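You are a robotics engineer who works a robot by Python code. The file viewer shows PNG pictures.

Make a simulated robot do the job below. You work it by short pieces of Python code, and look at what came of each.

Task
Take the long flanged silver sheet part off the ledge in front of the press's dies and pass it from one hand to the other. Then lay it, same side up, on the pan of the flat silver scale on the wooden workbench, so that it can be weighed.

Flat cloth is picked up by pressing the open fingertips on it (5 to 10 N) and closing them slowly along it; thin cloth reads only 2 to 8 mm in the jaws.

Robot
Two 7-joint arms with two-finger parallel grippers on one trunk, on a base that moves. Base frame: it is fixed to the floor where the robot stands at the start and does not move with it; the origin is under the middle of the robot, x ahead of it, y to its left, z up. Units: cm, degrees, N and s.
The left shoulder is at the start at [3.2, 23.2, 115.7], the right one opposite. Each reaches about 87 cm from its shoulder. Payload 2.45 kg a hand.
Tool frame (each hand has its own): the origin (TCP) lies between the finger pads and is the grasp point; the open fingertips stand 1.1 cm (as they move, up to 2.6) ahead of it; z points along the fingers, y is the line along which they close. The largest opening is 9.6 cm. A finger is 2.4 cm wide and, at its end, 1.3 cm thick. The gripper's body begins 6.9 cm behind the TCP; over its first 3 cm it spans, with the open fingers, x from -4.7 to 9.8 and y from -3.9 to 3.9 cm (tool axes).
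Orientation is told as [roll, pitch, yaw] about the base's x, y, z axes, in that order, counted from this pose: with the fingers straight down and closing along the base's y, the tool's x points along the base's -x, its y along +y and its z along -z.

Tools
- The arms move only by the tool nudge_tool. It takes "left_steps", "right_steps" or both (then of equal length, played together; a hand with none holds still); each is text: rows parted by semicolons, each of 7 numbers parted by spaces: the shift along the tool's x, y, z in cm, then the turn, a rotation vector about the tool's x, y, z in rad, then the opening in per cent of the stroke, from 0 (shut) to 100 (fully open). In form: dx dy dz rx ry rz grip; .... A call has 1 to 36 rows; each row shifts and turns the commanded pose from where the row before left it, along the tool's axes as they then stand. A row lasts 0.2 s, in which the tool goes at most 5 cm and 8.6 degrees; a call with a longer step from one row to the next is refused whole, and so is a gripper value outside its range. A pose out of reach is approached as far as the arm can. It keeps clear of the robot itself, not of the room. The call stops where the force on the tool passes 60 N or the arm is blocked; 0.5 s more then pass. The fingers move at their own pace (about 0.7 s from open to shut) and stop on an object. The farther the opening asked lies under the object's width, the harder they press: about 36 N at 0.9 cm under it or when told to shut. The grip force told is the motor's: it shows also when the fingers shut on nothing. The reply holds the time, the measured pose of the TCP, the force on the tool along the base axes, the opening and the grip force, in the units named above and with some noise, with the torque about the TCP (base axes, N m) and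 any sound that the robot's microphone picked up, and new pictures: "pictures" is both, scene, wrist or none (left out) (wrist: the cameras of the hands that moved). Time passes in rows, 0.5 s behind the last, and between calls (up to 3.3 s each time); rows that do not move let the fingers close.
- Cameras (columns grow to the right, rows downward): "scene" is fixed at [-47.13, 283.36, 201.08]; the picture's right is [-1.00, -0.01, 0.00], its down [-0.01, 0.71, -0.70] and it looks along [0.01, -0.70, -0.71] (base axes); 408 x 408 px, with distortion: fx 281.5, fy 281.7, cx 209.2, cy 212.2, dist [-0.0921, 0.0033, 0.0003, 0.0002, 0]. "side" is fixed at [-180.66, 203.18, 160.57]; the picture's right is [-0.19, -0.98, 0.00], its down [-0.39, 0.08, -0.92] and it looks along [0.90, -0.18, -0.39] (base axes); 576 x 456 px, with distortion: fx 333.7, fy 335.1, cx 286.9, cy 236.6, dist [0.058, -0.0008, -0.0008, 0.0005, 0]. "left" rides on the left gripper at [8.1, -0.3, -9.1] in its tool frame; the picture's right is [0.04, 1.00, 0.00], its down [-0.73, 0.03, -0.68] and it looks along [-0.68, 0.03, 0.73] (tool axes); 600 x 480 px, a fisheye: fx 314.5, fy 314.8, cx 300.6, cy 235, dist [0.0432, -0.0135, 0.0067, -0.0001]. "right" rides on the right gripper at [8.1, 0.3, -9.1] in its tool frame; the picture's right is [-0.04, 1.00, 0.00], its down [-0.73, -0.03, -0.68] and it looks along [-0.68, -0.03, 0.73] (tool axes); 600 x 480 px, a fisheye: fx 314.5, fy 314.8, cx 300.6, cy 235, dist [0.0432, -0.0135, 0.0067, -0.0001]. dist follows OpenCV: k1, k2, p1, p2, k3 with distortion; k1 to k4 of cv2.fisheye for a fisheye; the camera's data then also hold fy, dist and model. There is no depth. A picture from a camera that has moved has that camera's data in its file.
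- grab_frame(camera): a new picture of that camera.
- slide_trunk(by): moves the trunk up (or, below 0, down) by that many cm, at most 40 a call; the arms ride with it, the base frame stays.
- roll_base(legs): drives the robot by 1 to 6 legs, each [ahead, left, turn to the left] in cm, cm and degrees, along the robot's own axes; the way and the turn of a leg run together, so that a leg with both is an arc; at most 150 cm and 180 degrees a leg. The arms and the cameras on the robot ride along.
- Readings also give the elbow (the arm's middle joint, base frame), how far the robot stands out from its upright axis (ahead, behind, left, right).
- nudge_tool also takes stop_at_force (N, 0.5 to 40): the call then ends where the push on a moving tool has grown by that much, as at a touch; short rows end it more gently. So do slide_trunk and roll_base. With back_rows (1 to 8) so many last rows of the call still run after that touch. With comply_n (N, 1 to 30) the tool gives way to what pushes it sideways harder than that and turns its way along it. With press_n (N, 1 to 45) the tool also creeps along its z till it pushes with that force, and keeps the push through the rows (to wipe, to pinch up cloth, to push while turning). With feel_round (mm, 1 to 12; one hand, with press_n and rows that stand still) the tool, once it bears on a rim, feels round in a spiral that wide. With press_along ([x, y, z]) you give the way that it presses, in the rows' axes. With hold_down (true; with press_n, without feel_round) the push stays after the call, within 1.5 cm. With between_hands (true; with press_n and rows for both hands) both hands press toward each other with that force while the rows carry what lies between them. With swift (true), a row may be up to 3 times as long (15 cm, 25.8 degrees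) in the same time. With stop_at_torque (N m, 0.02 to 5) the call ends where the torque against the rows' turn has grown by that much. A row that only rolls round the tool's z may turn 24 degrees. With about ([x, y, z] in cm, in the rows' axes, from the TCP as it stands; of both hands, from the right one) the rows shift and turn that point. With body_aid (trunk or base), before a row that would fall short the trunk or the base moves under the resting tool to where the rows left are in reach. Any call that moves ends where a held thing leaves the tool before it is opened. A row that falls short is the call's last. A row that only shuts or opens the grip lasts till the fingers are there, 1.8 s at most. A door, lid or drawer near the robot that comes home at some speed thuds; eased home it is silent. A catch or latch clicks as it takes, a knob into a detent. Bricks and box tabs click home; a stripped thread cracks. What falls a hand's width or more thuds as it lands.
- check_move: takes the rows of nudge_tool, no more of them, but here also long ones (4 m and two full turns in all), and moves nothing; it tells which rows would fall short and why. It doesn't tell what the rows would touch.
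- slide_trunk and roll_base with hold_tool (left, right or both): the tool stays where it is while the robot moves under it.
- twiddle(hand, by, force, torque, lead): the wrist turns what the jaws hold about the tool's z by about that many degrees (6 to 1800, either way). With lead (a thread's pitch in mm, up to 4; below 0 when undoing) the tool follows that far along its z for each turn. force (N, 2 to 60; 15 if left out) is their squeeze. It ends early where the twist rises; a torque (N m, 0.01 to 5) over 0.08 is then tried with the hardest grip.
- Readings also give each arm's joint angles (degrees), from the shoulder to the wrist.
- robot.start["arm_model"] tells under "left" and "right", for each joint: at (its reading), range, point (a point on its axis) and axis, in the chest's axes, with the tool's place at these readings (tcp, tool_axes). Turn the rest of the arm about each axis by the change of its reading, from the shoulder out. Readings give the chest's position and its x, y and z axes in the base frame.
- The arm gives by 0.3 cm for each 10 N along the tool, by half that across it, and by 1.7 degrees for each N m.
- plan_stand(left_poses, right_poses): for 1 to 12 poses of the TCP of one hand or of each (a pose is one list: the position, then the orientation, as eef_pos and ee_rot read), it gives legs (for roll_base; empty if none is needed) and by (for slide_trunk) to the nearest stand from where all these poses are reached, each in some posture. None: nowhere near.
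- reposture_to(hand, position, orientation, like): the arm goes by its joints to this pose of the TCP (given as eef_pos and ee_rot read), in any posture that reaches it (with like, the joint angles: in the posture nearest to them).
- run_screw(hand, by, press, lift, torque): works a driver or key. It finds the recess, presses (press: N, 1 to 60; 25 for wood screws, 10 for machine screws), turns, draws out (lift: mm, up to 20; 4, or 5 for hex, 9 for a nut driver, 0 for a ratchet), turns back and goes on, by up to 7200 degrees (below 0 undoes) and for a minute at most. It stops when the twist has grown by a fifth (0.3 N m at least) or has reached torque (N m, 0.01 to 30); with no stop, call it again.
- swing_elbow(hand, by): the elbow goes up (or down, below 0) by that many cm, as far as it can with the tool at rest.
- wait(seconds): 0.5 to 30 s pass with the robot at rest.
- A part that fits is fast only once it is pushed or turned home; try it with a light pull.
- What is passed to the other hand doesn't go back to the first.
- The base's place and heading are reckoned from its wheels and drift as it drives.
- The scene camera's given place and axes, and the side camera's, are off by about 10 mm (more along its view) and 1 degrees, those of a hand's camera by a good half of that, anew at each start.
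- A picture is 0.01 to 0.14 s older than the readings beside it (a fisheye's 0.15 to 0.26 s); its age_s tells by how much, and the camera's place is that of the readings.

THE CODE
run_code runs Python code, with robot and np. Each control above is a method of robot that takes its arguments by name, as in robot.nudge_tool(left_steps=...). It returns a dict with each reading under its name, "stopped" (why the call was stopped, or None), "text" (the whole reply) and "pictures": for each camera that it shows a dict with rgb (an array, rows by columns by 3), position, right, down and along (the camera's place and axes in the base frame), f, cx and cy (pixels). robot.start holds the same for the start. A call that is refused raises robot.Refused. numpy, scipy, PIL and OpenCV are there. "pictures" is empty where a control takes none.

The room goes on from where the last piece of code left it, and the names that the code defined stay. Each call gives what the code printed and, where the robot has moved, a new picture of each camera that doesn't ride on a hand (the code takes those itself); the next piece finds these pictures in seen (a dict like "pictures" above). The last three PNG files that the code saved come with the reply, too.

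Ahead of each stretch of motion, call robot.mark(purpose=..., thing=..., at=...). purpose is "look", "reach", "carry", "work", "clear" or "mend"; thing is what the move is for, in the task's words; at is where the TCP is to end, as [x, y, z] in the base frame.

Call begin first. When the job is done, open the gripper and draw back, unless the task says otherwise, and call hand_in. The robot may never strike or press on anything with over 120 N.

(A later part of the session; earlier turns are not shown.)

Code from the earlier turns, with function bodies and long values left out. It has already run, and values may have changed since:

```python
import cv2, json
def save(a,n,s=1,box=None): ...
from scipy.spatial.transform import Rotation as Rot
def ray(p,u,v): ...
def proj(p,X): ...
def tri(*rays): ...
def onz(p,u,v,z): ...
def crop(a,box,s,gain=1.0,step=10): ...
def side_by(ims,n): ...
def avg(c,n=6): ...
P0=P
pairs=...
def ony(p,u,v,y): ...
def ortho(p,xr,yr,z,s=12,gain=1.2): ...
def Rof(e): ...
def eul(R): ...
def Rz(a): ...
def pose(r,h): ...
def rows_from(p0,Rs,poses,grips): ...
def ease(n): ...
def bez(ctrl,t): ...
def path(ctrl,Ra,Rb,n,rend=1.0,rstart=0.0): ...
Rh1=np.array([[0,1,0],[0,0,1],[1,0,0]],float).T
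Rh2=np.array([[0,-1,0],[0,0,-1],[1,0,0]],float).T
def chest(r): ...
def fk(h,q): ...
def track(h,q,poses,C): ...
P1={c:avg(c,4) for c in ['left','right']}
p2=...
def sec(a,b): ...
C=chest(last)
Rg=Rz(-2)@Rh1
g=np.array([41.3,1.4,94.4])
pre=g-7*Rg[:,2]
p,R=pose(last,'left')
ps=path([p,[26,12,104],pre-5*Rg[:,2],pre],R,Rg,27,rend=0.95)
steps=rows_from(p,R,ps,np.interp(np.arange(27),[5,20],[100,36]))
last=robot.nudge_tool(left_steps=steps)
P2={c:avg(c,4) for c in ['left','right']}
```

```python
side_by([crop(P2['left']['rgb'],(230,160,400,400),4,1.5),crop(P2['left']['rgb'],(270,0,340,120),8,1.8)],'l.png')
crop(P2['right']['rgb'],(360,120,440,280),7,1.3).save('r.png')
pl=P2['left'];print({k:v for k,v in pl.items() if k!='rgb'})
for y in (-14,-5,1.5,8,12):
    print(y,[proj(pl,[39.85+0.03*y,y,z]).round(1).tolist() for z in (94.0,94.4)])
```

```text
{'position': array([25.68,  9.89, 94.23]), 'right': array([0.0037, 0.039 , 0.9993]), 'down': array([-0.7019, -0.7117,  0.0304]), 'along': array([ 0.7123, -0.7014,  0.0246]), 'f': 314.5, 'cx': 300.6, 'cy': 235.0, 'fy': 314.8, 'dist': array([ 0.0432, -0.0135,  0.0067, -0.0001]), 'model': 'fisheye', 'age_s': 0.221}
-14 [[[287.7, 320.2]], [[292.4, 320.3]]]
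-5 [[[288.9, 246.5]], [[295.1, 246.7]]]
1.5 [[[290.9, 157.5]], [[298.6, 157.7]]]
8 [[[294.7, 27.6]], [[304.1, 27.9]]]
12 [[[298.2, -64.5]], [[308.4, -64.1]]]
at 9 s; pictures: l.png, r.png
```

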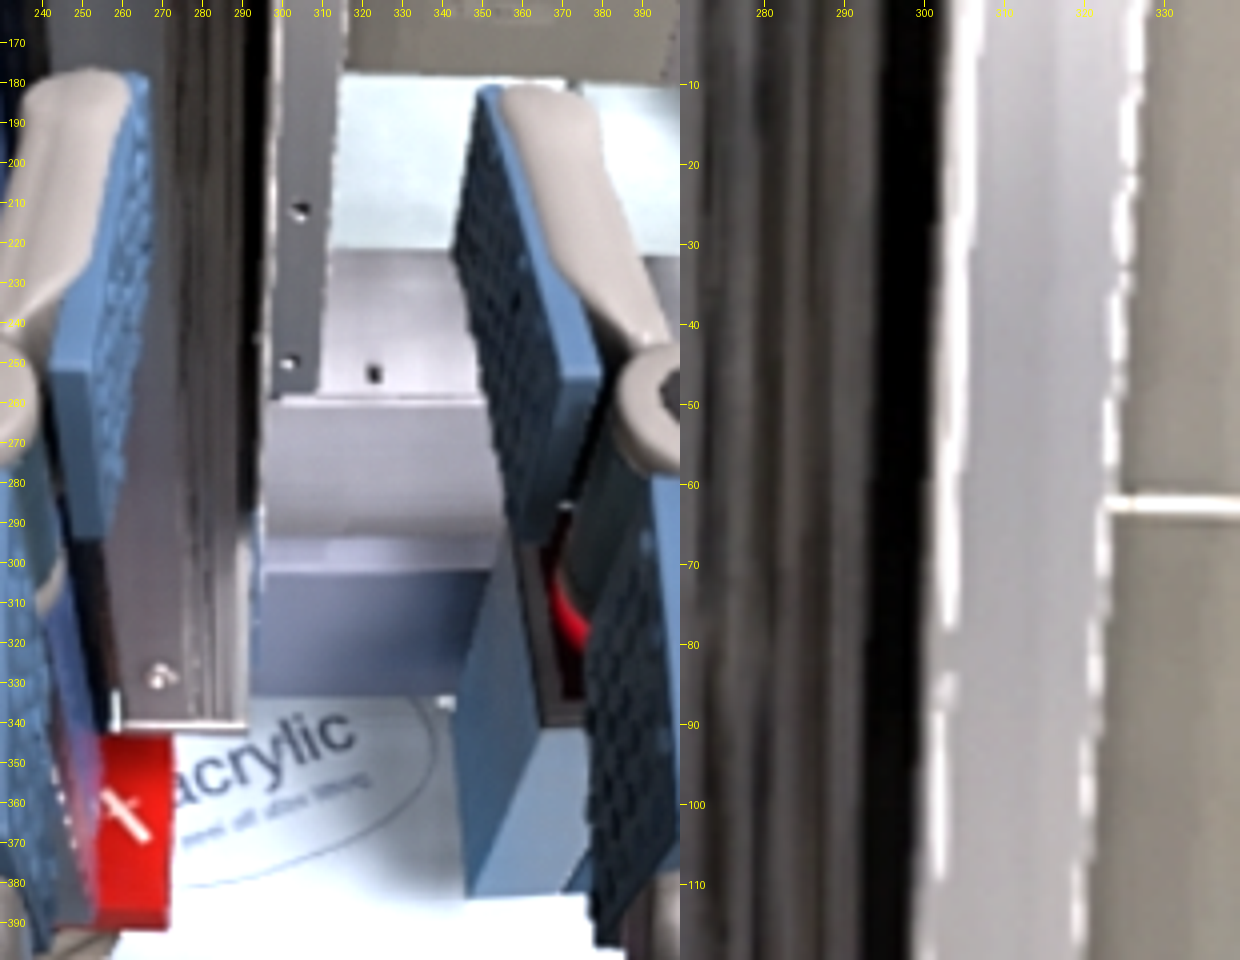

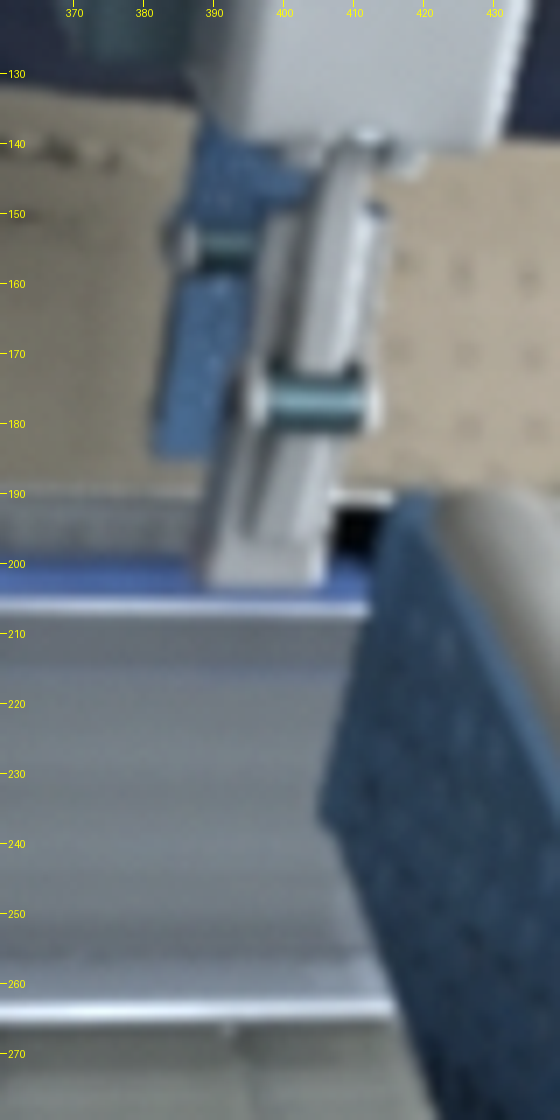

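```python
p,R=pose(last,'left')
def intool(pic,uv,pR,ax,val):
    o,d=ray(pic,*uv);p,R=pR;o=R.T@(o-p);d=R.T@d;return o+d*(val-o[ax])/d[ax]
for uv,x in [((266.5,178.5),1.2),((349,181.5),1.2),((343,222),-1.2),((267.5,219),-1.2),((251.5,252),1.2),((370,254.5),1.2),((254.5,294),-1.2),((360,297),-1.2)]:
    print(uv,intool(pl,uv,(p,R),0,x).round(2))
for uv in [(304,20),(302.5,70),(297.5,170),(295.5,250)]:
    print(uv,intool(pl,uv,(p,R),2,5.4).round(2))
pr=P2['right']
print('tips',[onz(pr,*uv,z).round(2) for uv,z in [((381,185),92.68),((389,203),96.3),((405.5,203),96.6),((395,206),94.4),((395,263.5),96)]])
```

```text
(266.5, 178.5) [ 1.2  -1.33  1.68]
(349, 181.5) [1.2  2.02 1.67]
(343, 222) [-1.2   2.1   1.95]
(267.5, 219) [-1.2  -1.38  1.99]
(251.5, 252) [ 1.2  -1.45 -2.44]
(370, 254.5) [ 1.2   2.21 -2.42]
(254.5, 294) [-1.2  -1.54 -2.26]
(360, 297) [-1.2   2.33 -2.29]
(304, 20) [ 7.   -0.04  5.4 ]
(302.5, 70) [ 4.74 -0.01  5.4 ]
(297.5, 170) [-0.59 -0.05  5.4 ]
(295.5, 250) [-6.64  0.01  5.4 ]
tips [array([36.93,  0.01, 92.68]), array([37.62,  0.54, 96.3 ]), array([37.45,  2.92, 96.6 ]), array([39.67,  2.2 , 94.4 ]), array([51.05,  3.7 , 96.  ])]
at 9 s; pictures: none, as the robot has not moved
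```

```python
g=np.array([41.3,1.35,94.05])
p,R=pose(last,'left')
ps=path([p,[37,1.45,94.05],g],R,Rg,6)+[(g,Rg)]*4
robot.mark(purpose='reach',thing='long flanged silver sheet part',at=g.tolist())
last=robot.nudge_tool(left_steps=rows_from(p,R,ps,[36]*5+[30,18,8,0,0]))
print(last['text'])
P3={c:avg(c,3) for c in ['left','right']}
save(P3['left']['rgb'],'l.png',1.8);save(P3['right']['rgb'],'r.png',1.8)
```

```text
t: 11.4
left_eef_pos: [40.97, 1.41, 93.98]
left_ee_rot: [90.0, 0.1, -91.9]
left_ft_force: [1.1, 0.0, -0.1]
left_mean force: [0.19, -0.12, 0.0]
left_ft_torque: [-0.05, 0.02, 0.06]
left_gripper_width: 0.12
left_gripper_force: 32.0
left_joint angles: [96.2, 8.2, -132.5, 103.0, -4.6, -93.7, 41.6]
left_elbow: [19.85, 25.97, 116.03]
right_eef_pos: [18.86, -11.32, 122.48]
right_ee_rot: [0.1, 0.1, -0.2]
right_ft_force: [-0.2, 0.6, 0.4]
right_mean force: [0.09, 0.05, -0.12]
right_ft_torque: [0.01, 0.03, -0.04]
right_gripper_width: 9.62
right_gripper_force: 0.0
right_joint angles: [115.7, 32.0, -68.2, 106.2, -59.7, 114.7, -95.1]
right_elbow: [13.03, -39.09, 128.74]
left joints allow a turn about the tool's z of: [230.0, -230.0]
trunk travel left (down, up): [-32.5, 24.2]
robot x, y, heading: [-17.71, 0.37, -0.3]
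stands out: [61.4, 28.3, 32.6, 46.4]
chest position: [-16.22, -0.11, 115.97]
chest axes: [[0.9982, -0.0032, -0.0594], [0.0033, 1.0, 0.001], [0.0594, -0.0012, 0.9982]]
at 11 s; pictures: scene, side, l.png, r.png
```

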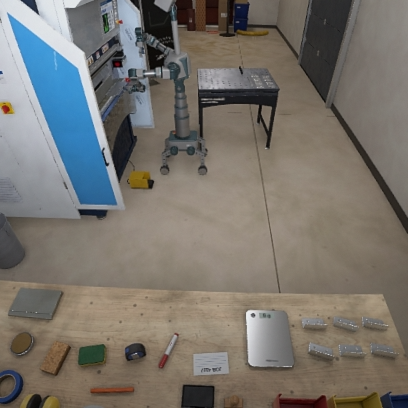

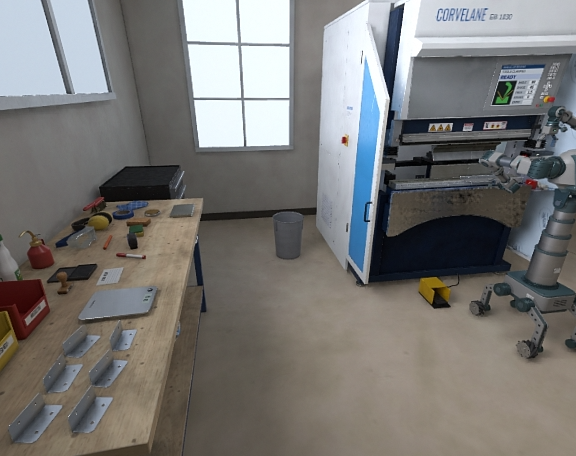

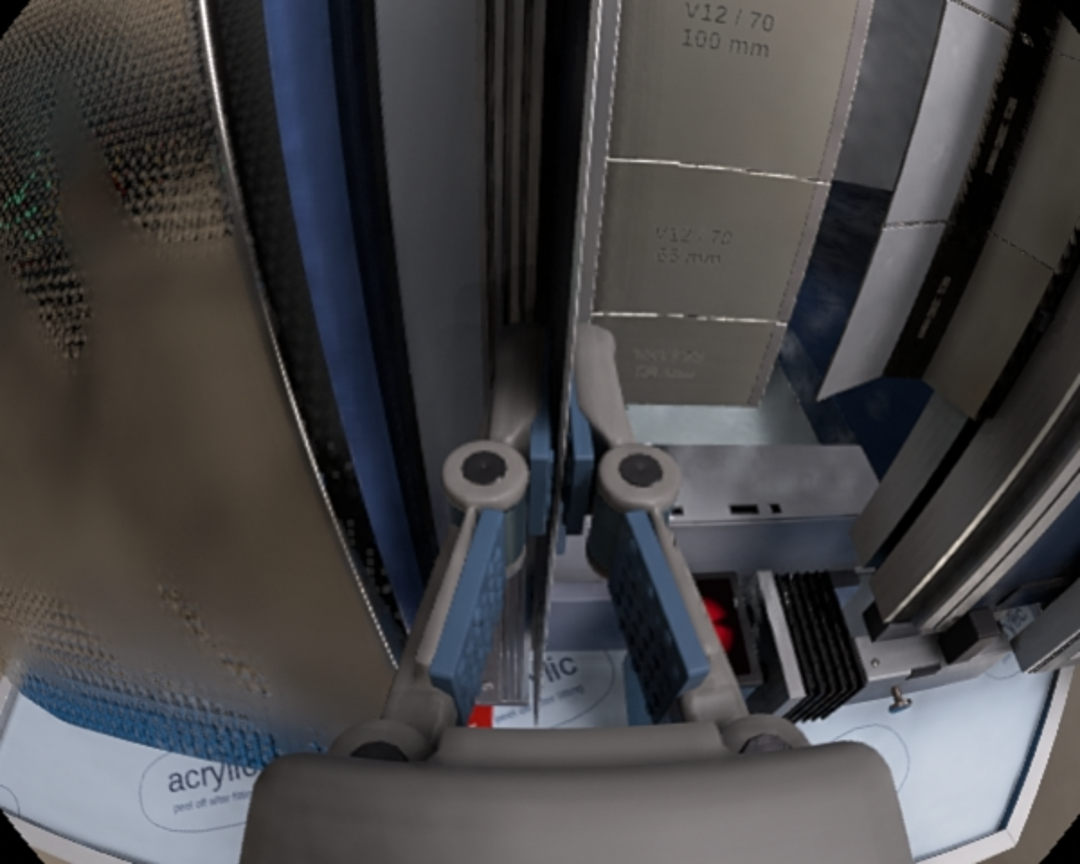

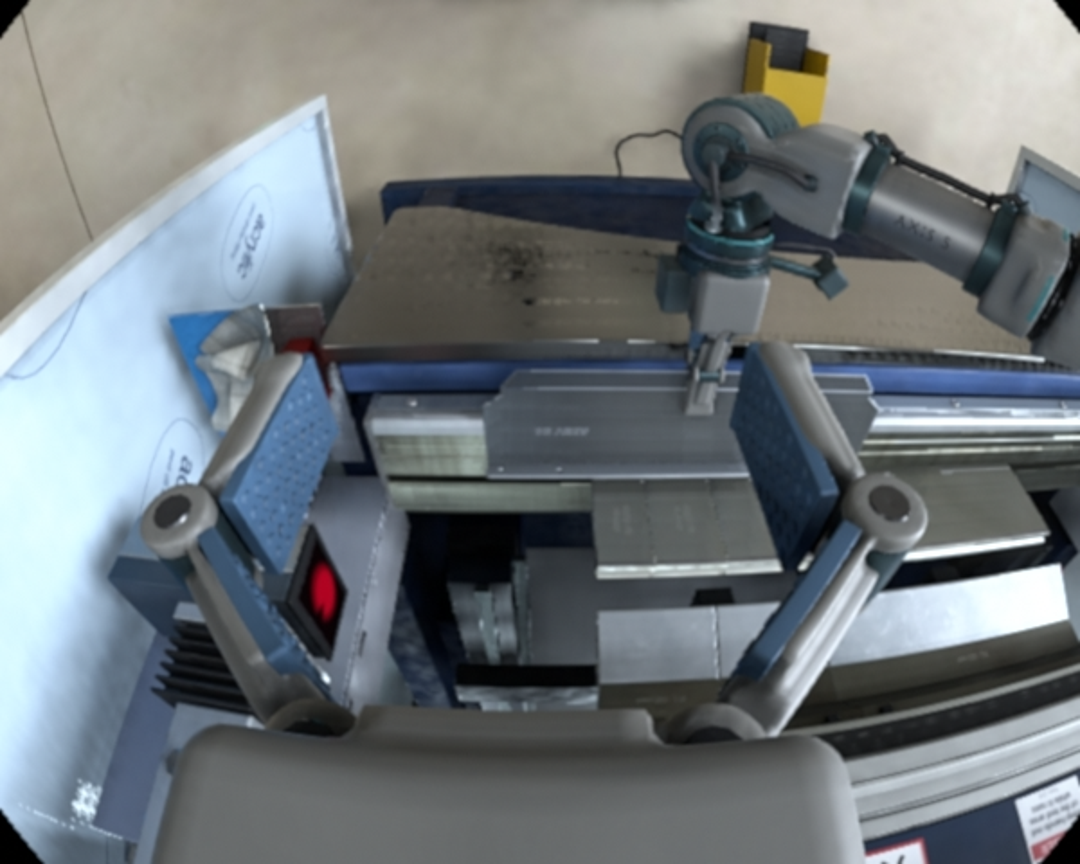

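```python
up=np.array([40.6,1.35,99.0])
robot.mark(purpose='carry',thing='long flanged silver sheet part',at=up.tolist())
ps=path([g,g+[0,0,2.5],up],Rg,Rg,6);ps+=[ps[-1]]*2
last=robot.nudge_tool(left_steps=rows_from(g,Rg,ps,0))
print(last['text'])
P4={c:avg(c,3) for c in ['left','right']}
save(P4['left']['rgb'],'l.png',1.8);save(P4['right']['rgb'],'r.png',1.8)
```

```text
t: 14.0
left_eef_pos: [40.26, 1.37, 99.2]
left_ee_rot: [90.2, 0.2, -91.9]
left_ft_force: [-0.3, -0.1, -5.0]
left_mean force: [0.07, -0.35, -4.24]
left_ft_torque: [0.0, 0.24, -0.01]
left_gripper_width: 0.12
left_gripper_force: 31.9
left_joint angles: [97.2, 14.3, -122.8, 110.1, -5.6, -94.6, 31.1]
left_elbow: [19.26, 29.27, 116.39]
right_eef_pos: [18.88, -11.3, 122.47]
right_ee_rot: [0.1, 0.1, -0.2]
right_ft_force: [-0.1, -0.4, -0.4]
right_mean force: [-0.12, 0.09, 0.16]
right_ft_torque: [0.0, -0.02, -0.03]
right_gripper_width: 9.62
right_gripper_force: 0.1
right_joint angles: [116.3, 31.8, -68.0, 105.7, -59.3, 115.1, -95.1]
right_elbow: [13.09, -39.14, 128.46]
left joints allow a turn about the tool's z of: [230.0, -240.0]
trunk travel left (down, up): [-32.5, 24.2]
robot x, y, heading: [-17.71, 0.37, -0.3]
stands out: [60.6, 28.3, 36.0, 46.3]
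chest position: [-16.08, -0.03, 115.53]
chest axes: [[0.998, -0.0032, -0.0626], [0.0032, 1.0, 0.0007], [0.0626, -0.001, 0.998]]
at 14 s; pictures: scene, side, l.png, r.png
```

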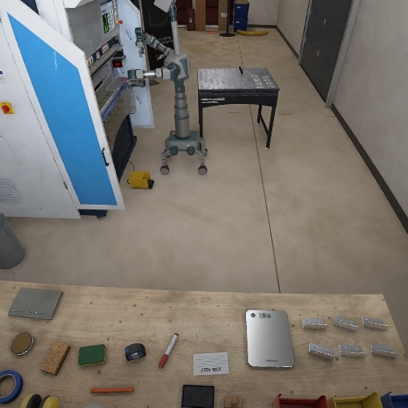

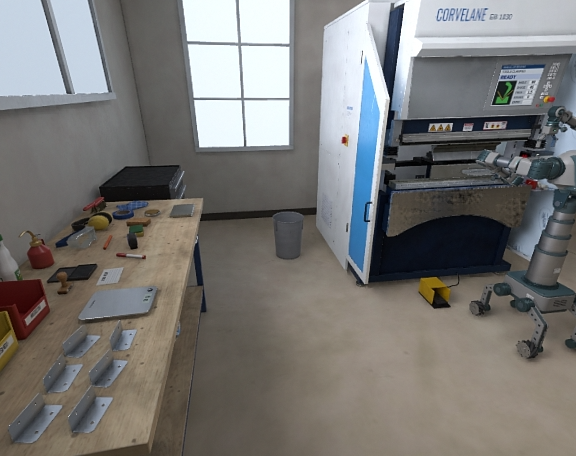

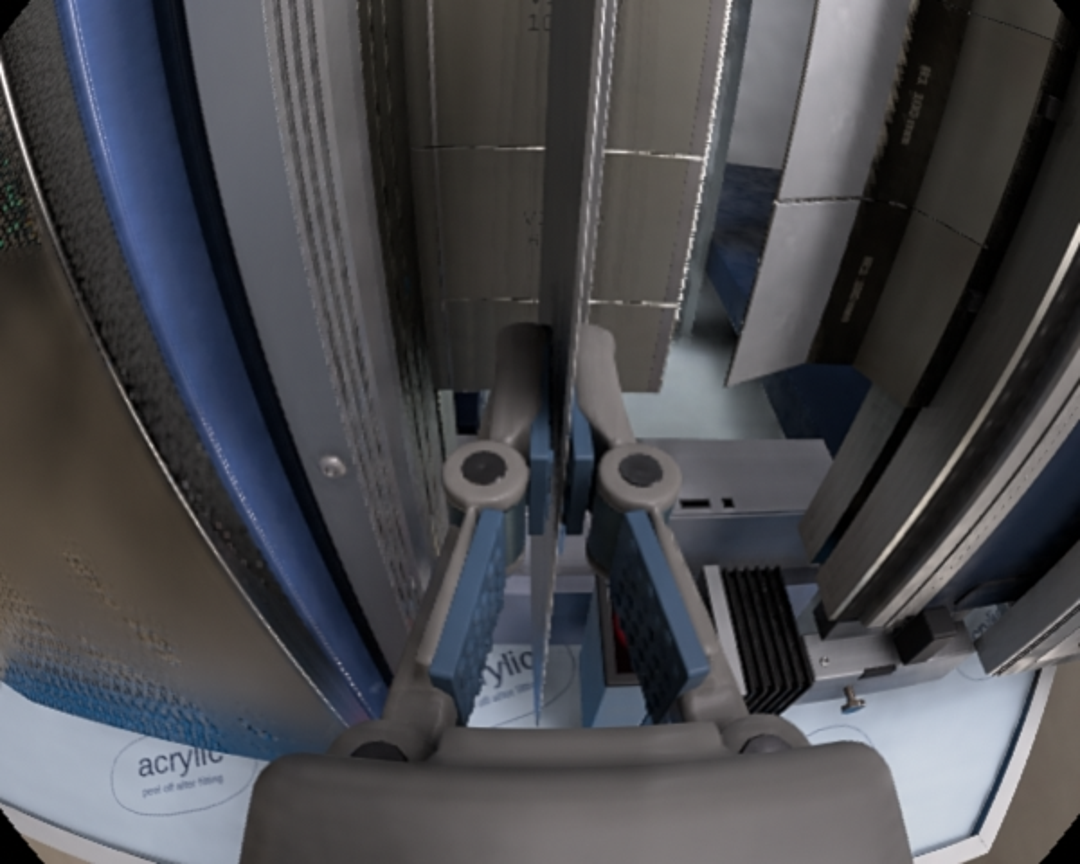

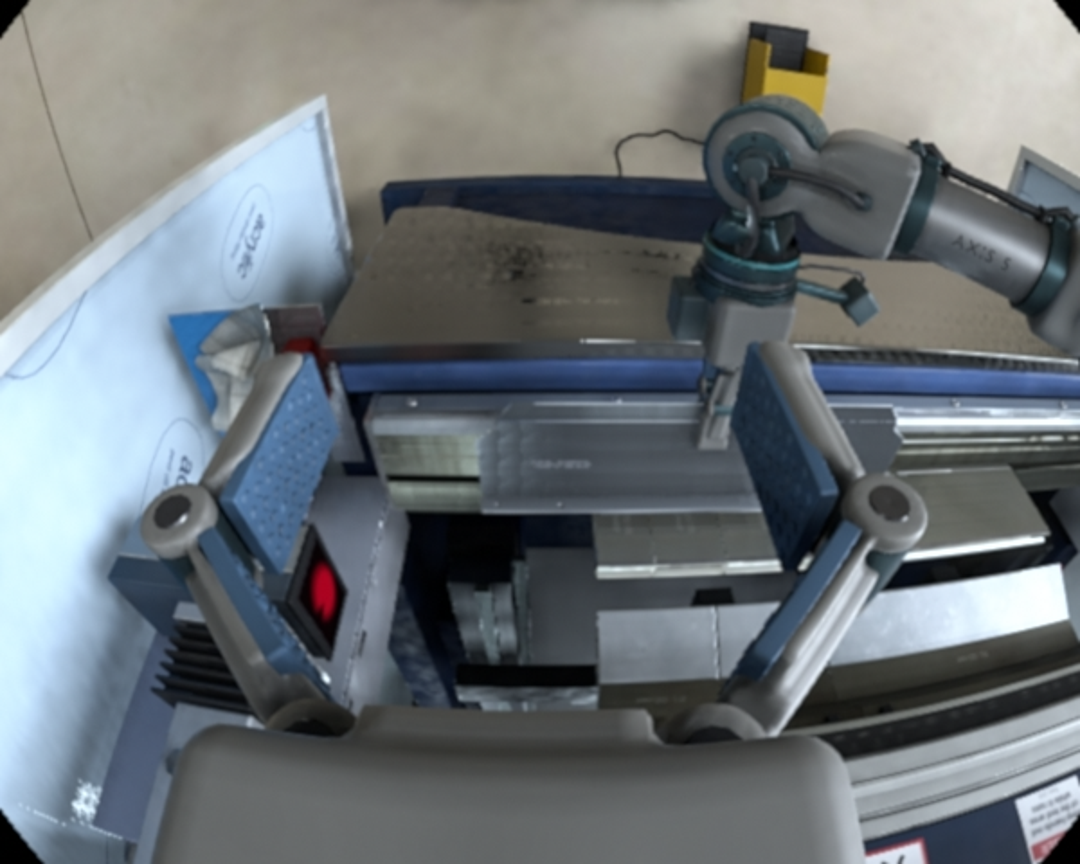

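```python
for k,(a,b) in {'doorL':((503,75),(568.3,82)),'doorR':((89,53),(181,53.5)),'pedal':((330,2),(417,12)),'pedal2':((366.5,6),(448.5,16.5))}.items():
    X,e=tri(ray(P1['left'],*a),ray(P1['right'],*b));print(k,X.round(1),np.round(e,2))
# plan_stand only to see the form of its legs
r=robot.plan_stand(right_poses=[[-64.5,251.4,95,0,0,-33]])
print(r)
def arc(s,leg,t=1):
    x,y,h=s;a,l,th=leg;T=np.radians(th)*t
    if abs(th)<1e-6: d=np.array([a,l])*t
    else: d=np.array([[np.sin(T),np.cos(T)-1],[1-np.cos(T),np.sin(T)]])@np.array([a,l])/np.radians(th)
    d=Rz(h)[:2,:2]@d;return (x+d[0],y+d[1],h+th*t)
s=tuple(last['robot x, y, heading'])
for leg in [[-30,22,0],[20,60,90.3]]:
    for t in (.25,.5,.75,1):
        q=arc(s,leg,t);W=lambda v:(Rz(q[2])[:2,:2]@np.array(v)+q[:2]).round(0)
        print(np.round(q,1),'wheels',[W(v).tolist() for v in [(28,23),(28,-23),(-28,-23)]],'part',[W(v).tolist() for v in [(63,20),(63,-18)]],'elbowR',W((31,-46)))
    s=q
```

```text
doorL [28.7 88.6 32.5] [0.39 0.39]
doorR [ 25.6 -50.6  26.5] [0.43 0.43]
pedal [15.4 31.6  9. ] [0.06 0.06]
pedal2 [15.6 44.3  9. ] [0.09 0.09]
{'stopped': None, 'text': 'legs: None\nby: None', 'legs': None, 'by': None, 'pictures': {}}
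[-25.2   5.9  -0.3] wheels [[3.0, 29.0], [3.0, -17.0], [-53.0, -17.0]] part [[38.0, 26.0], [38.0, -12.0]] elbowR [  6. -40.]
[-32.7  11.4  -0.3] wheels [[-5.0, 34.0], [-5.0, -12.0], [-61.0, -11.0]] part [[30.0, 31.0], [30.0, -7.0]] elbowR [ -2. -35.]
[-40.1  17.   -0.3] wheels [[-12.0, 40.0], [-12.0, -6.0], [-68.0, -6.0]] part [[23.0, 37.0], [23.0, -1.0]] elbowR [ -9. -29.]
[-47.6  22.5  -0.3] wheels [[-19.0, 45.0], [-20.0, -1.0], [-76.0, -0.0]] part [[16.0, 42.0], [15.0, 4.0]] elbowR [-17. -24.]
[-45.6  38.1  22.3] wheels [[-28.0, 70.0], [-11.0, 27.0], [-63.0, 6.0]] part [[5.0, 80.0], [20.0, 45.0]] elbowR [1. 7.]
[-49.7  53.3  44.8] wheels [[-46.0, 89.0], [-14.0, 57.0], [-53.0, 17.0]] part [[-19.0, 112.0], [8.0, 85.0]] elbowR [ 5. 43.]
[-59.3  65.7  67.4] wheels [[-70.0, 100.0], [-27.0, 83.0], [-49.0, 31.0]] part [[-54.0, 132.0], [-18.0, 117.0]] elbowR [-5. 77.]
[-72.9  73.5  90. ] wheels [[-96.0, 101.0], [-50.0, 101.0], [-50.0, 45.0]] part [[-93.0, 136.0], [-55.0, 136.0]] elbowR [-27. 104.]
at 14 s; pictures: scene, side
```

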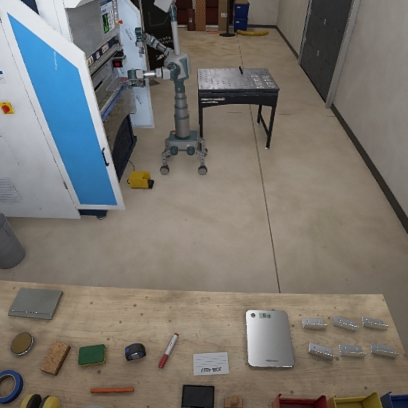

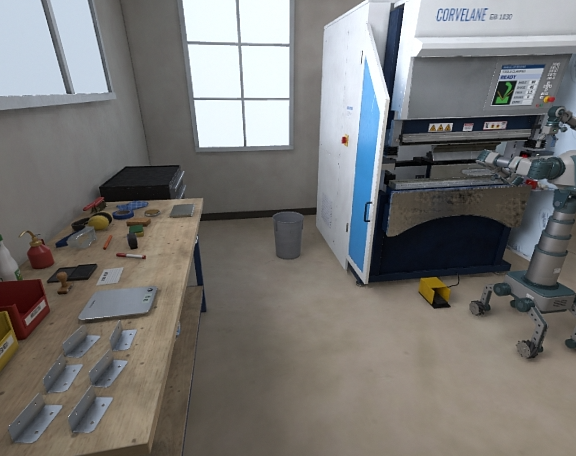

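```python
car=np.array([35.5,1.35,105.0])
robot.mark(purpose='carry',thing='long flanged silver sheet part',at=car.tolist())
ps=path([up,car],Rg,Rg,6)
last=robot.nudge_tool(left_steps=rows_from(up,Rg,ps,0))
print(last['stopped'],last['left_eef_pos'],last['left_ft_force'])
robot.mark(purpose='carry',thing='long flanged silver sheet part',at=[-78,128.5,105])
last=robot.roll_base(legs=[[-34,24,0],[20,60,90.3]])
print(last['text'])
P5={c:avg(c,3) for c in ['left','right']}
save(P5['left']['rgb'],'l.png',1.5);save(P5['right']['rgb'],'r.png',1.5)
```

```text
None [35.13, 1.54, 105.25] [0.2, 0.1, -4.9]
t: 22.1
left_eef_pos: [-76.76, 126.63, 105.45]
left_ee_rot: [90.2, 0.3, -2.4]
left_ft_force: [-0.6, -0.7, -5.4]
left_ft_torque: [-0.21, 0.02, 0.03]
left_gripper_width: 0.12
left_gripper_force: 32.3
left_joint angles: [102.3, 16.2, -117.9, 122.9, -0.5, -103.0, 26.5]
left_elbow: [-105.88, 110.95, 119.6]
right_eef_pos: [-64.12, 110.22, 122.47]
right_ee_rot: [0.2, 0.1, 89.2]
right_ft_force: [0.2, -0.8, -0.4]
right_ft_torque: [0.01, 0.01, -0.01]
right_gripper_width: 9.62
right_gripper_force: 0.0
right_joint angles: [115.9, 31.9, -68.1, 106.0, -59.5, 114.9, -95.1]
right_elbow: [-36.74, 104.31, 128.51]
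trunk travel left (down, up): [-32.6, 24.1]
robot x, y, heading: [-75.86, 73.65, 89.2]
stands out: [55.4, 30.2, 37.5, 46.4]
chest position: [-75.88, 75.36, 115.75]
chest axes: [[0.0127, 0.9981, -0.0607], [-0.9999, 0.0128, 0.0011], [0.0019, 0.0607, 0.9982]]
cut short: leg 2
at 22 s; pictures: scene, side, l.png, r.png
```

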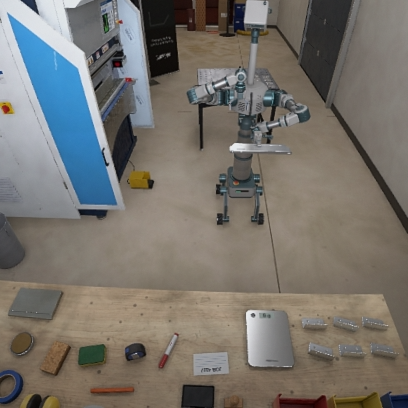

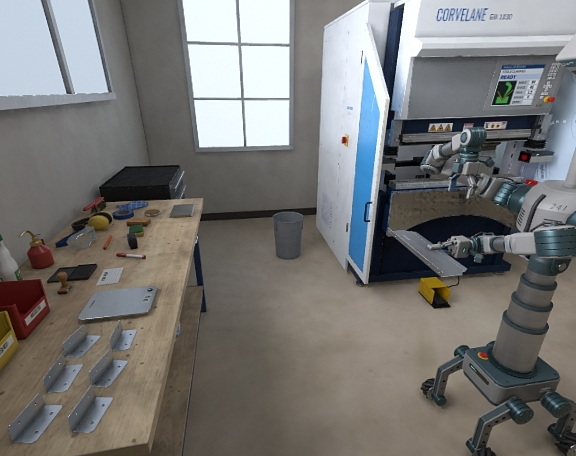

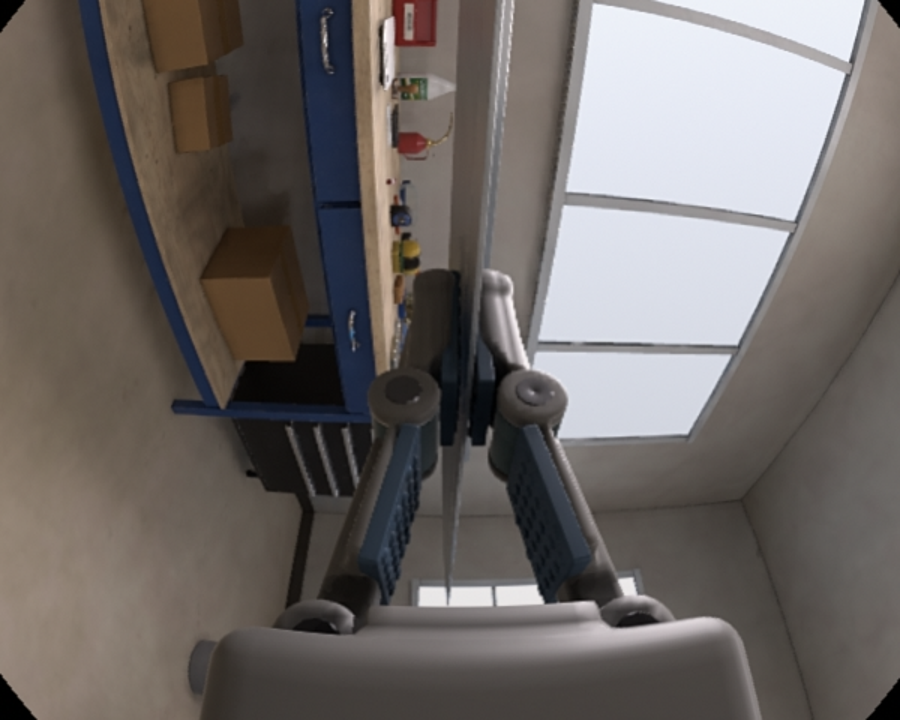

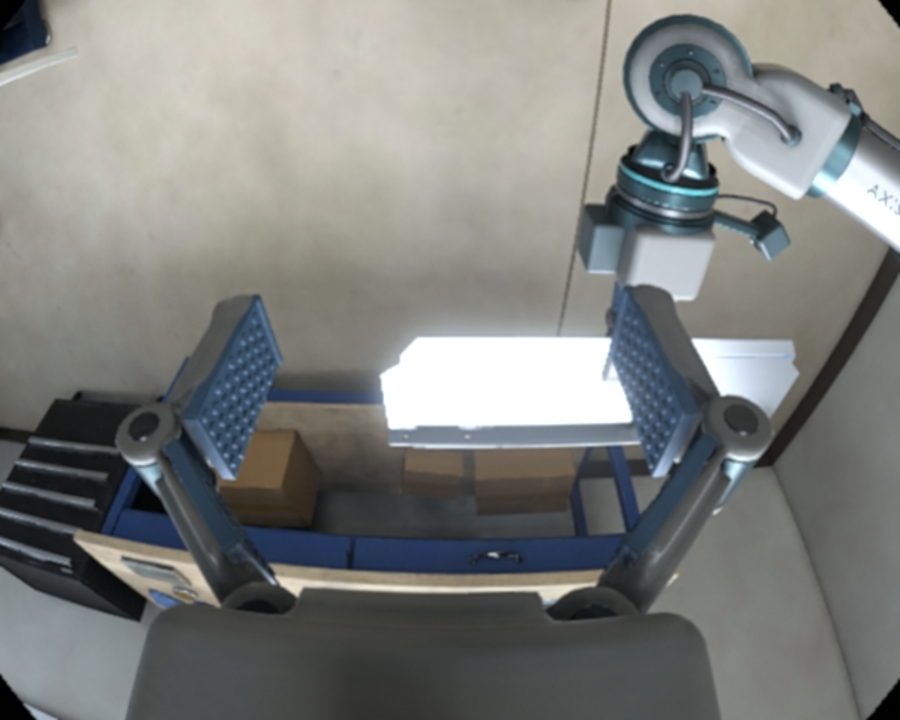

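```python
print(last['stopped'],{k:v for k,v in last.items() if 'cut' in k or 'sound' in k})
P5['scene']=avg('scene');P5['side']=avg('side')
p,R=pose(last,'left')
# part corners in the left tool frame (from the grasp)
gp,gR=np.array([40.97,1.41,93.98]),Rof([90,0.1,-91.9])
corn={'Rnear':[39.35,-14.19,94.0],'Rnotch':[43.2,-17.5,94.0],'Rroot':[50.3,-17.8,94.0],'Rtop':[50.4,-17.8,95.7],'Ltop':[51.45,20.4,95.7],'Lroot':[51.35,20.4,94.0],'Lnotch':[44.4,20.55,94.0],'Lnear':[40.35,17.6,94.0]}
CT={k:gR.T@(np.array(v)-gp) for k,v in corn.items()}
for k,v in CT.items():
    X=p+R@v;print(k,v.round(2),X.round(1),proj(P5['scene'],X).round(1),proj(P5['side'],X).round(1),proj(P5['right'],X).round(1))
crop(P5['scene']['rgb'],(205,100,315,235),8,1.).save('l.png')
crop(P5['side']['rgb'],(375,210,495,290),9,1.2).save('s.png')
```

```text
None {'cut short': 'leg 2'}
Rnear [-15.65   0.05  -1.1 ] [-61.2 124.9 105.4] [[233.5 141.6]] [[413.  233.2]] [[279.4 226.4]]
Rnotch [-18.83   0.05   2.86] [-57.8 128.7 105.4] [[228.5 144.7]] [[400.7 230.9]] [[254.9 251.5]]
Rroot [-18.89   0.05   9.96] [-57.5 135.8 105.4] [[228.4 150.9]] [[384.9 231.8]] [[260.5 288. ]]
Rtop [-18.88   1.75  10.06] [-57.5 135.9 107.1] [[228.6 148.6]] [[385.2 228.1]] [[259.5 298.5]]
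Ltop [19.33  1.69  9.84] [-95.7 137.3 107.3] [[291.3 150.5]] [[435.9 271. ]] [[515.7 287.9]]
Lroot [19.32 -0.01  9.74] [-95.7 137.2 105.6] [[290.8 152.8]] [[435.3 275.6]] [[511.6 279. ]]
Lnotch [19.24 -0.01  2.79] [-95.9 130.2 105.5] [[288.9 146.7]] [[455.2 274. ]] [[531.1 247. ]]
Lnear [16.16 -0.01 -1.16] [-93.  126.2 105.5] [[283.1 143.2]] [[460.6 268.8]] [[526.7 225.8]]
at 22 s; pictures: l.png, s.png
```

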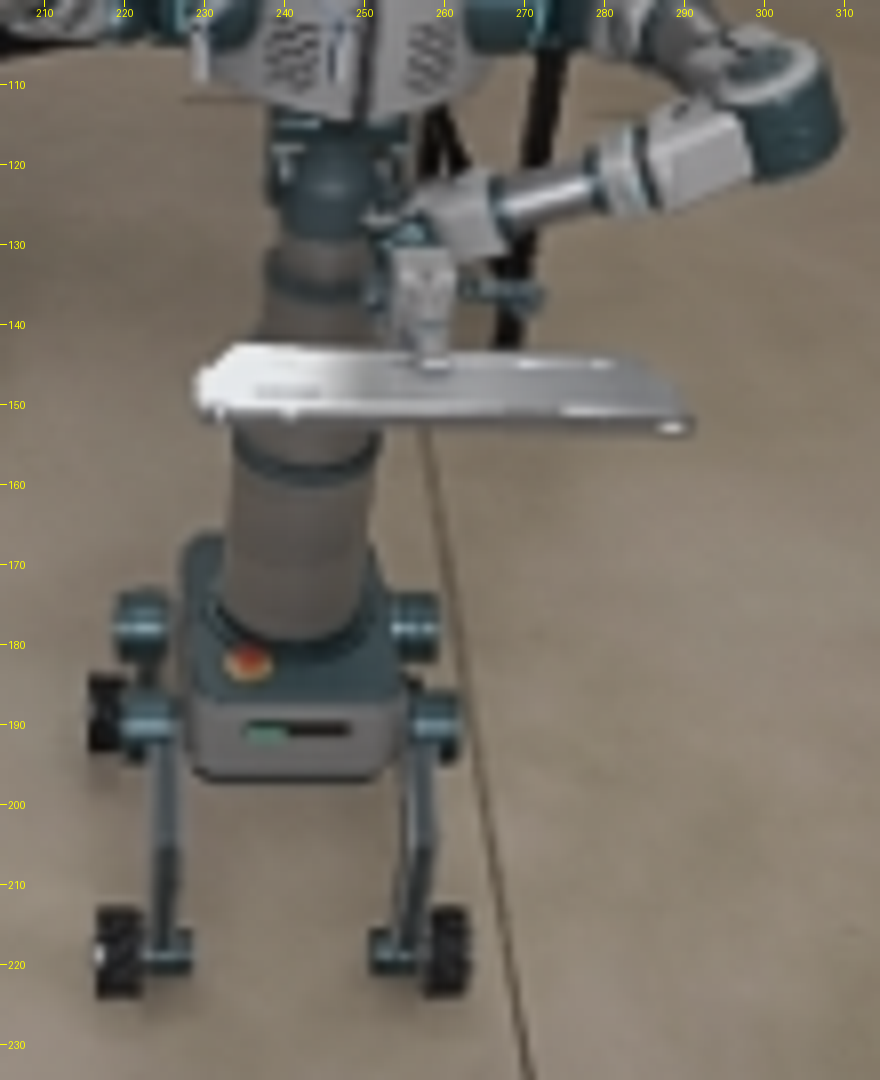

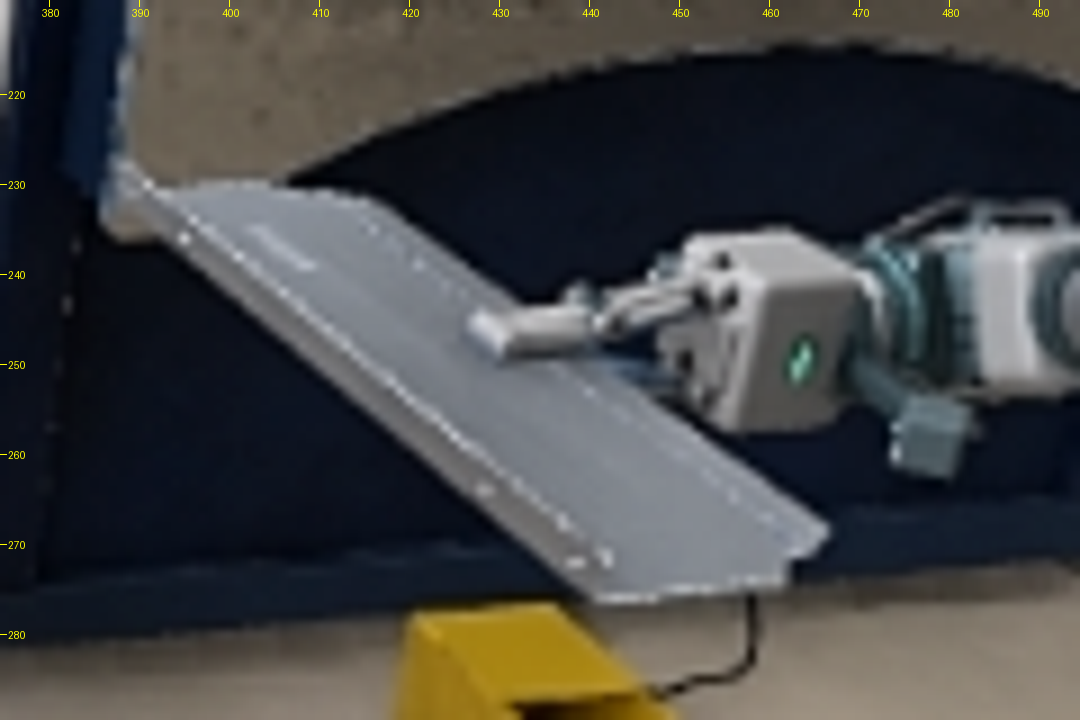

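```python
OUT=np.array([[-15.9,-5.5],[15.9,-5.5],[17.3,-3.65],[17.3,-2.8],[19.1,-1.55],[19.1,5.55],[-19.1,5.55],[-19.1,-1.55],[-17.3,-2.8],[-17.3,-3.65]])
def poly(c,a): return (OUT@Rz(a)[:2,:2].T+c).astype(np.float32)
def seg(a,b,n=12): return np.linspace(a,b,n)
obs={'br':np.vstack([seg((-83.5,248.5),(-92.3,251)),seg((-83.3,238.5),(-84,234)),seg((-83.5,248.5),(-85,244)),[[-95.5,250]]]),'bin':seg((-67,264.5),(-97,265.5),40),'stamp':seg((-57,263.5),(-51,263.5)),
'disp':seg((-72.5,235),(-66.5,235)),'btn':np.array([[-63.3,234.4]])}
res=[]
for a in range(-50,-19,2):
  for cx in np.arange(-70,-65,.5):
    for cy in np.arange(243,249,.5):
        pl_=poly((cx,cy),a);d={k:min(-cv2.pointPolygonTest(pl_,(float(x),float(y)),True) for x,y in v) for k,v in obs.items()}
        m=min(-61-cx,253.6-cy)
        res.append((min(d['br'],d['bin'],d['disp']+1,d['btn']+2.2,m-3.8),a,cx,cy,m,{k:round(v,1) for k,v in d.items()}))
res.sort(key=lambda r:-r[0])
for r in res[:8]:print(r)
# reach model from the stand (-77.5,189,90)
Cb=(np.array([-77.5,190.7,115.75]),Rz(0.8)@chest(last)[1])
sh=np.array([-1.65,115.35,0])
pr_,Rr=pose(last,'right');pl0,Rl=pose(last,'left')
A=-36;n=Rz(A)@np.array([0,1,0]);cen=np.array([-67.5,246.3,0])
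for yawB in (A,A+180):
    RB=Rof([0,0,yawB]);fl=cen+5.5*n
    ps=path([pr_+sh,fl+[0,0,122],fl+[0,0,107]],Rr,RB,28)+path([fl+[0,0,107],fl+[0,0,95]],RB,RB,4)
    o=track('right',last['right_joint angles'],ps,Cb)
    for i in (8,16,27,31): print(yawB,ps[i][0].round(0),o[i][0].round(0),round(o[i][1],1),o[i][2].round(0),o[i][3].round(0))
```

```text
(2.4864695131975614, -40, np.float64(-67.5), np.float64(245.5), np.float64(6.5), {'br': 2.5, 'bin': 2.9, 'stamp': 15.0, 'disp': 1.9, 'btn': 0.3})
(2.393907740409302, -40, np.float64(-68.0), np.float64(246.0), np.float64(7.0), {'br': 2.5, 'bin': 2.4, 'stamp': 14.9, 'disp': 2.0, 'btn': 0.4})
(2.3805533141044073, -38, np.float64(-67.5), np.float64(246.0), np.float64(6.5), {'br': 2.4, 'bin': 2.8, 'stamp': 14.7, 'disp': 2.6, 'btn': 1.1})
(2.355973185362801, -40, np.float64(-67.5), np.float64(246.0), np.float64(6.5), {'br': 2.9, 'bin': 2.4, 'stamp': 14.6, 'disp': 2.3, 'btn': 0.7})
(2.3009165788340664, -38, np.float64(-68.0), np.float64(246.5), np.float64(7.0), {'br': 2.5, 'bin': 2.3, 'stamp': 14.6, 'disp': 2.6, 'btn': 1.1})
(2.2865305514115333, -36, np.float64(-67.5), np.float64(246.5), np.float64(6.5), {'br': 2.3, 'bin': 2.7, 'stamp': 14.4, 'disp': 3.2, 'btn': 1.8})
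(2.2842556720542597, -38, np.float64(-67.5), np.float64(246.5), np.float64(6.5), {'br': 2.8, 'bin': 2.3, 'stamp': 14.3, 'disp': 2.9, 'btn': 1.4})
(2.2267042159200523, -40, np.float64(-68.5), np.float64(246.0), np.float64(7.5), {'br': 2.2, 'bin': 2.4, 'stamp': 15.2, 'disp': 1.6, 'btn': 0.0})
-36 [-65. 235. 122.] [129.  29. -96.  88. -59. 103. -91.] 0.0 [-40. 218. 134.] [-65. 235. 142.]
-36 [-64. 248. 115.] [ 122.   18. -108.   60.  -62.   96.  -55.] 0.0 [-47. 222. 131.] [-64. 248. 136.]
-36 [-64. 251. 107.] [ 113.   17. -107.   59.  -69.   91.  -15.] 0.0 [-47. 224. 126.] [-64. 251. 128.]
-36 [-64. 251.  95.] [ 102.   19. -107.   64.  -76.   81.  -12.] 0.0 [-46. 225. 120.] [-64. 251. 116.]
144 [-65. 235. 122.] [ 125.   30.  -91.   88.  -62.  106. -130.] 0.0 [-40. 219. 132.] [-65. 236. 142.]
144 [-64. 248. 115.] [ 114.   19.  -93.   60.  -75.  104. -172.] 0.0 [-46. 224. 128.] [-64. 248. 136.]
144 [-64. 251. 107.] [ 101.   18.  -82.   59.  -89.  103. -172.] 0.0 [-46. 225. 121.] [-64. 251. 128.]
144 [-64. 251.  95.] [  93.   21.  -90.   64.  -90.   90. -172.] 0.0 [-45. 225. 116.] [-64. 251. 116.]
at 22 s; pictures: none, as the robot has not moved
```

```python
robot.mark(purpose='carry',thing='long flanged silver sheet part',at=[-78.7,241.5,105.4])
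last=robot.roll_base(legs=[[114.8,2.4,0.8]])
print(last['text'])
P6={c:avg(c,4) for c in ['left','right','scene','side']}
save(P6['right']['rgb'],'r.png',1.8)
crop(P6['scene']['rgb'],(180,130,408,408),4,1.).save('l.png')
crop(P6['side']['rgb'],(0,130,330,456),3,1.1,20).save('s.png')
```

```text
t: 28.1
left_eef_pos: [-79.5, 240.18, 105.38]
left_ee_rot: [90.1, 0.3, -1.4]
left_ft_force: [0.1, -0.7, -4.3]
left_ft_torque: [-0.22, 0.05, 0.01]
left_gripper_width: 0.12
left_gripper_force: 31.5
left_joint angles: [102.3, 16.2, -117.9, 123.0, -0.5, -103.1, 26.5]
left_elbow: [-108.26, 223.86, 119.77]
right_eef_pos: [-66.6, 224.12, 122.56]
right_ee_rot: [0.0, -0.1, 90.2]
right_ft_force: [0.2, -0.4, 0.1]
right_ft_torque: [0.01, 0.02, 0.04]
right_gripper_width: 9.62
right_gripper_force: 0.0
right_joint angles: [116.0, 31.9, -68.1, 106.1, -59.5, 114.9, -95.1]
right_elbow: [-38.92, 218.93, 128.86]
trunk travel left (down, up): [-32.6, 24.1]
robot x, y, heading: [-77.96, 187.4, 90.1]
stands out: [55.4, 30.6, 37.5, 46.3]
chest position: [-77.67, 189.0, 115.71]
chest axes: [[-0.0066, 0.9982, -0.0603], [-1.0, -0.0066, 0.0008], [0.0004, 0.0603, 0.9982]]
at 28 s; pictures: scene, side, r.png, l.png, s.png
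```

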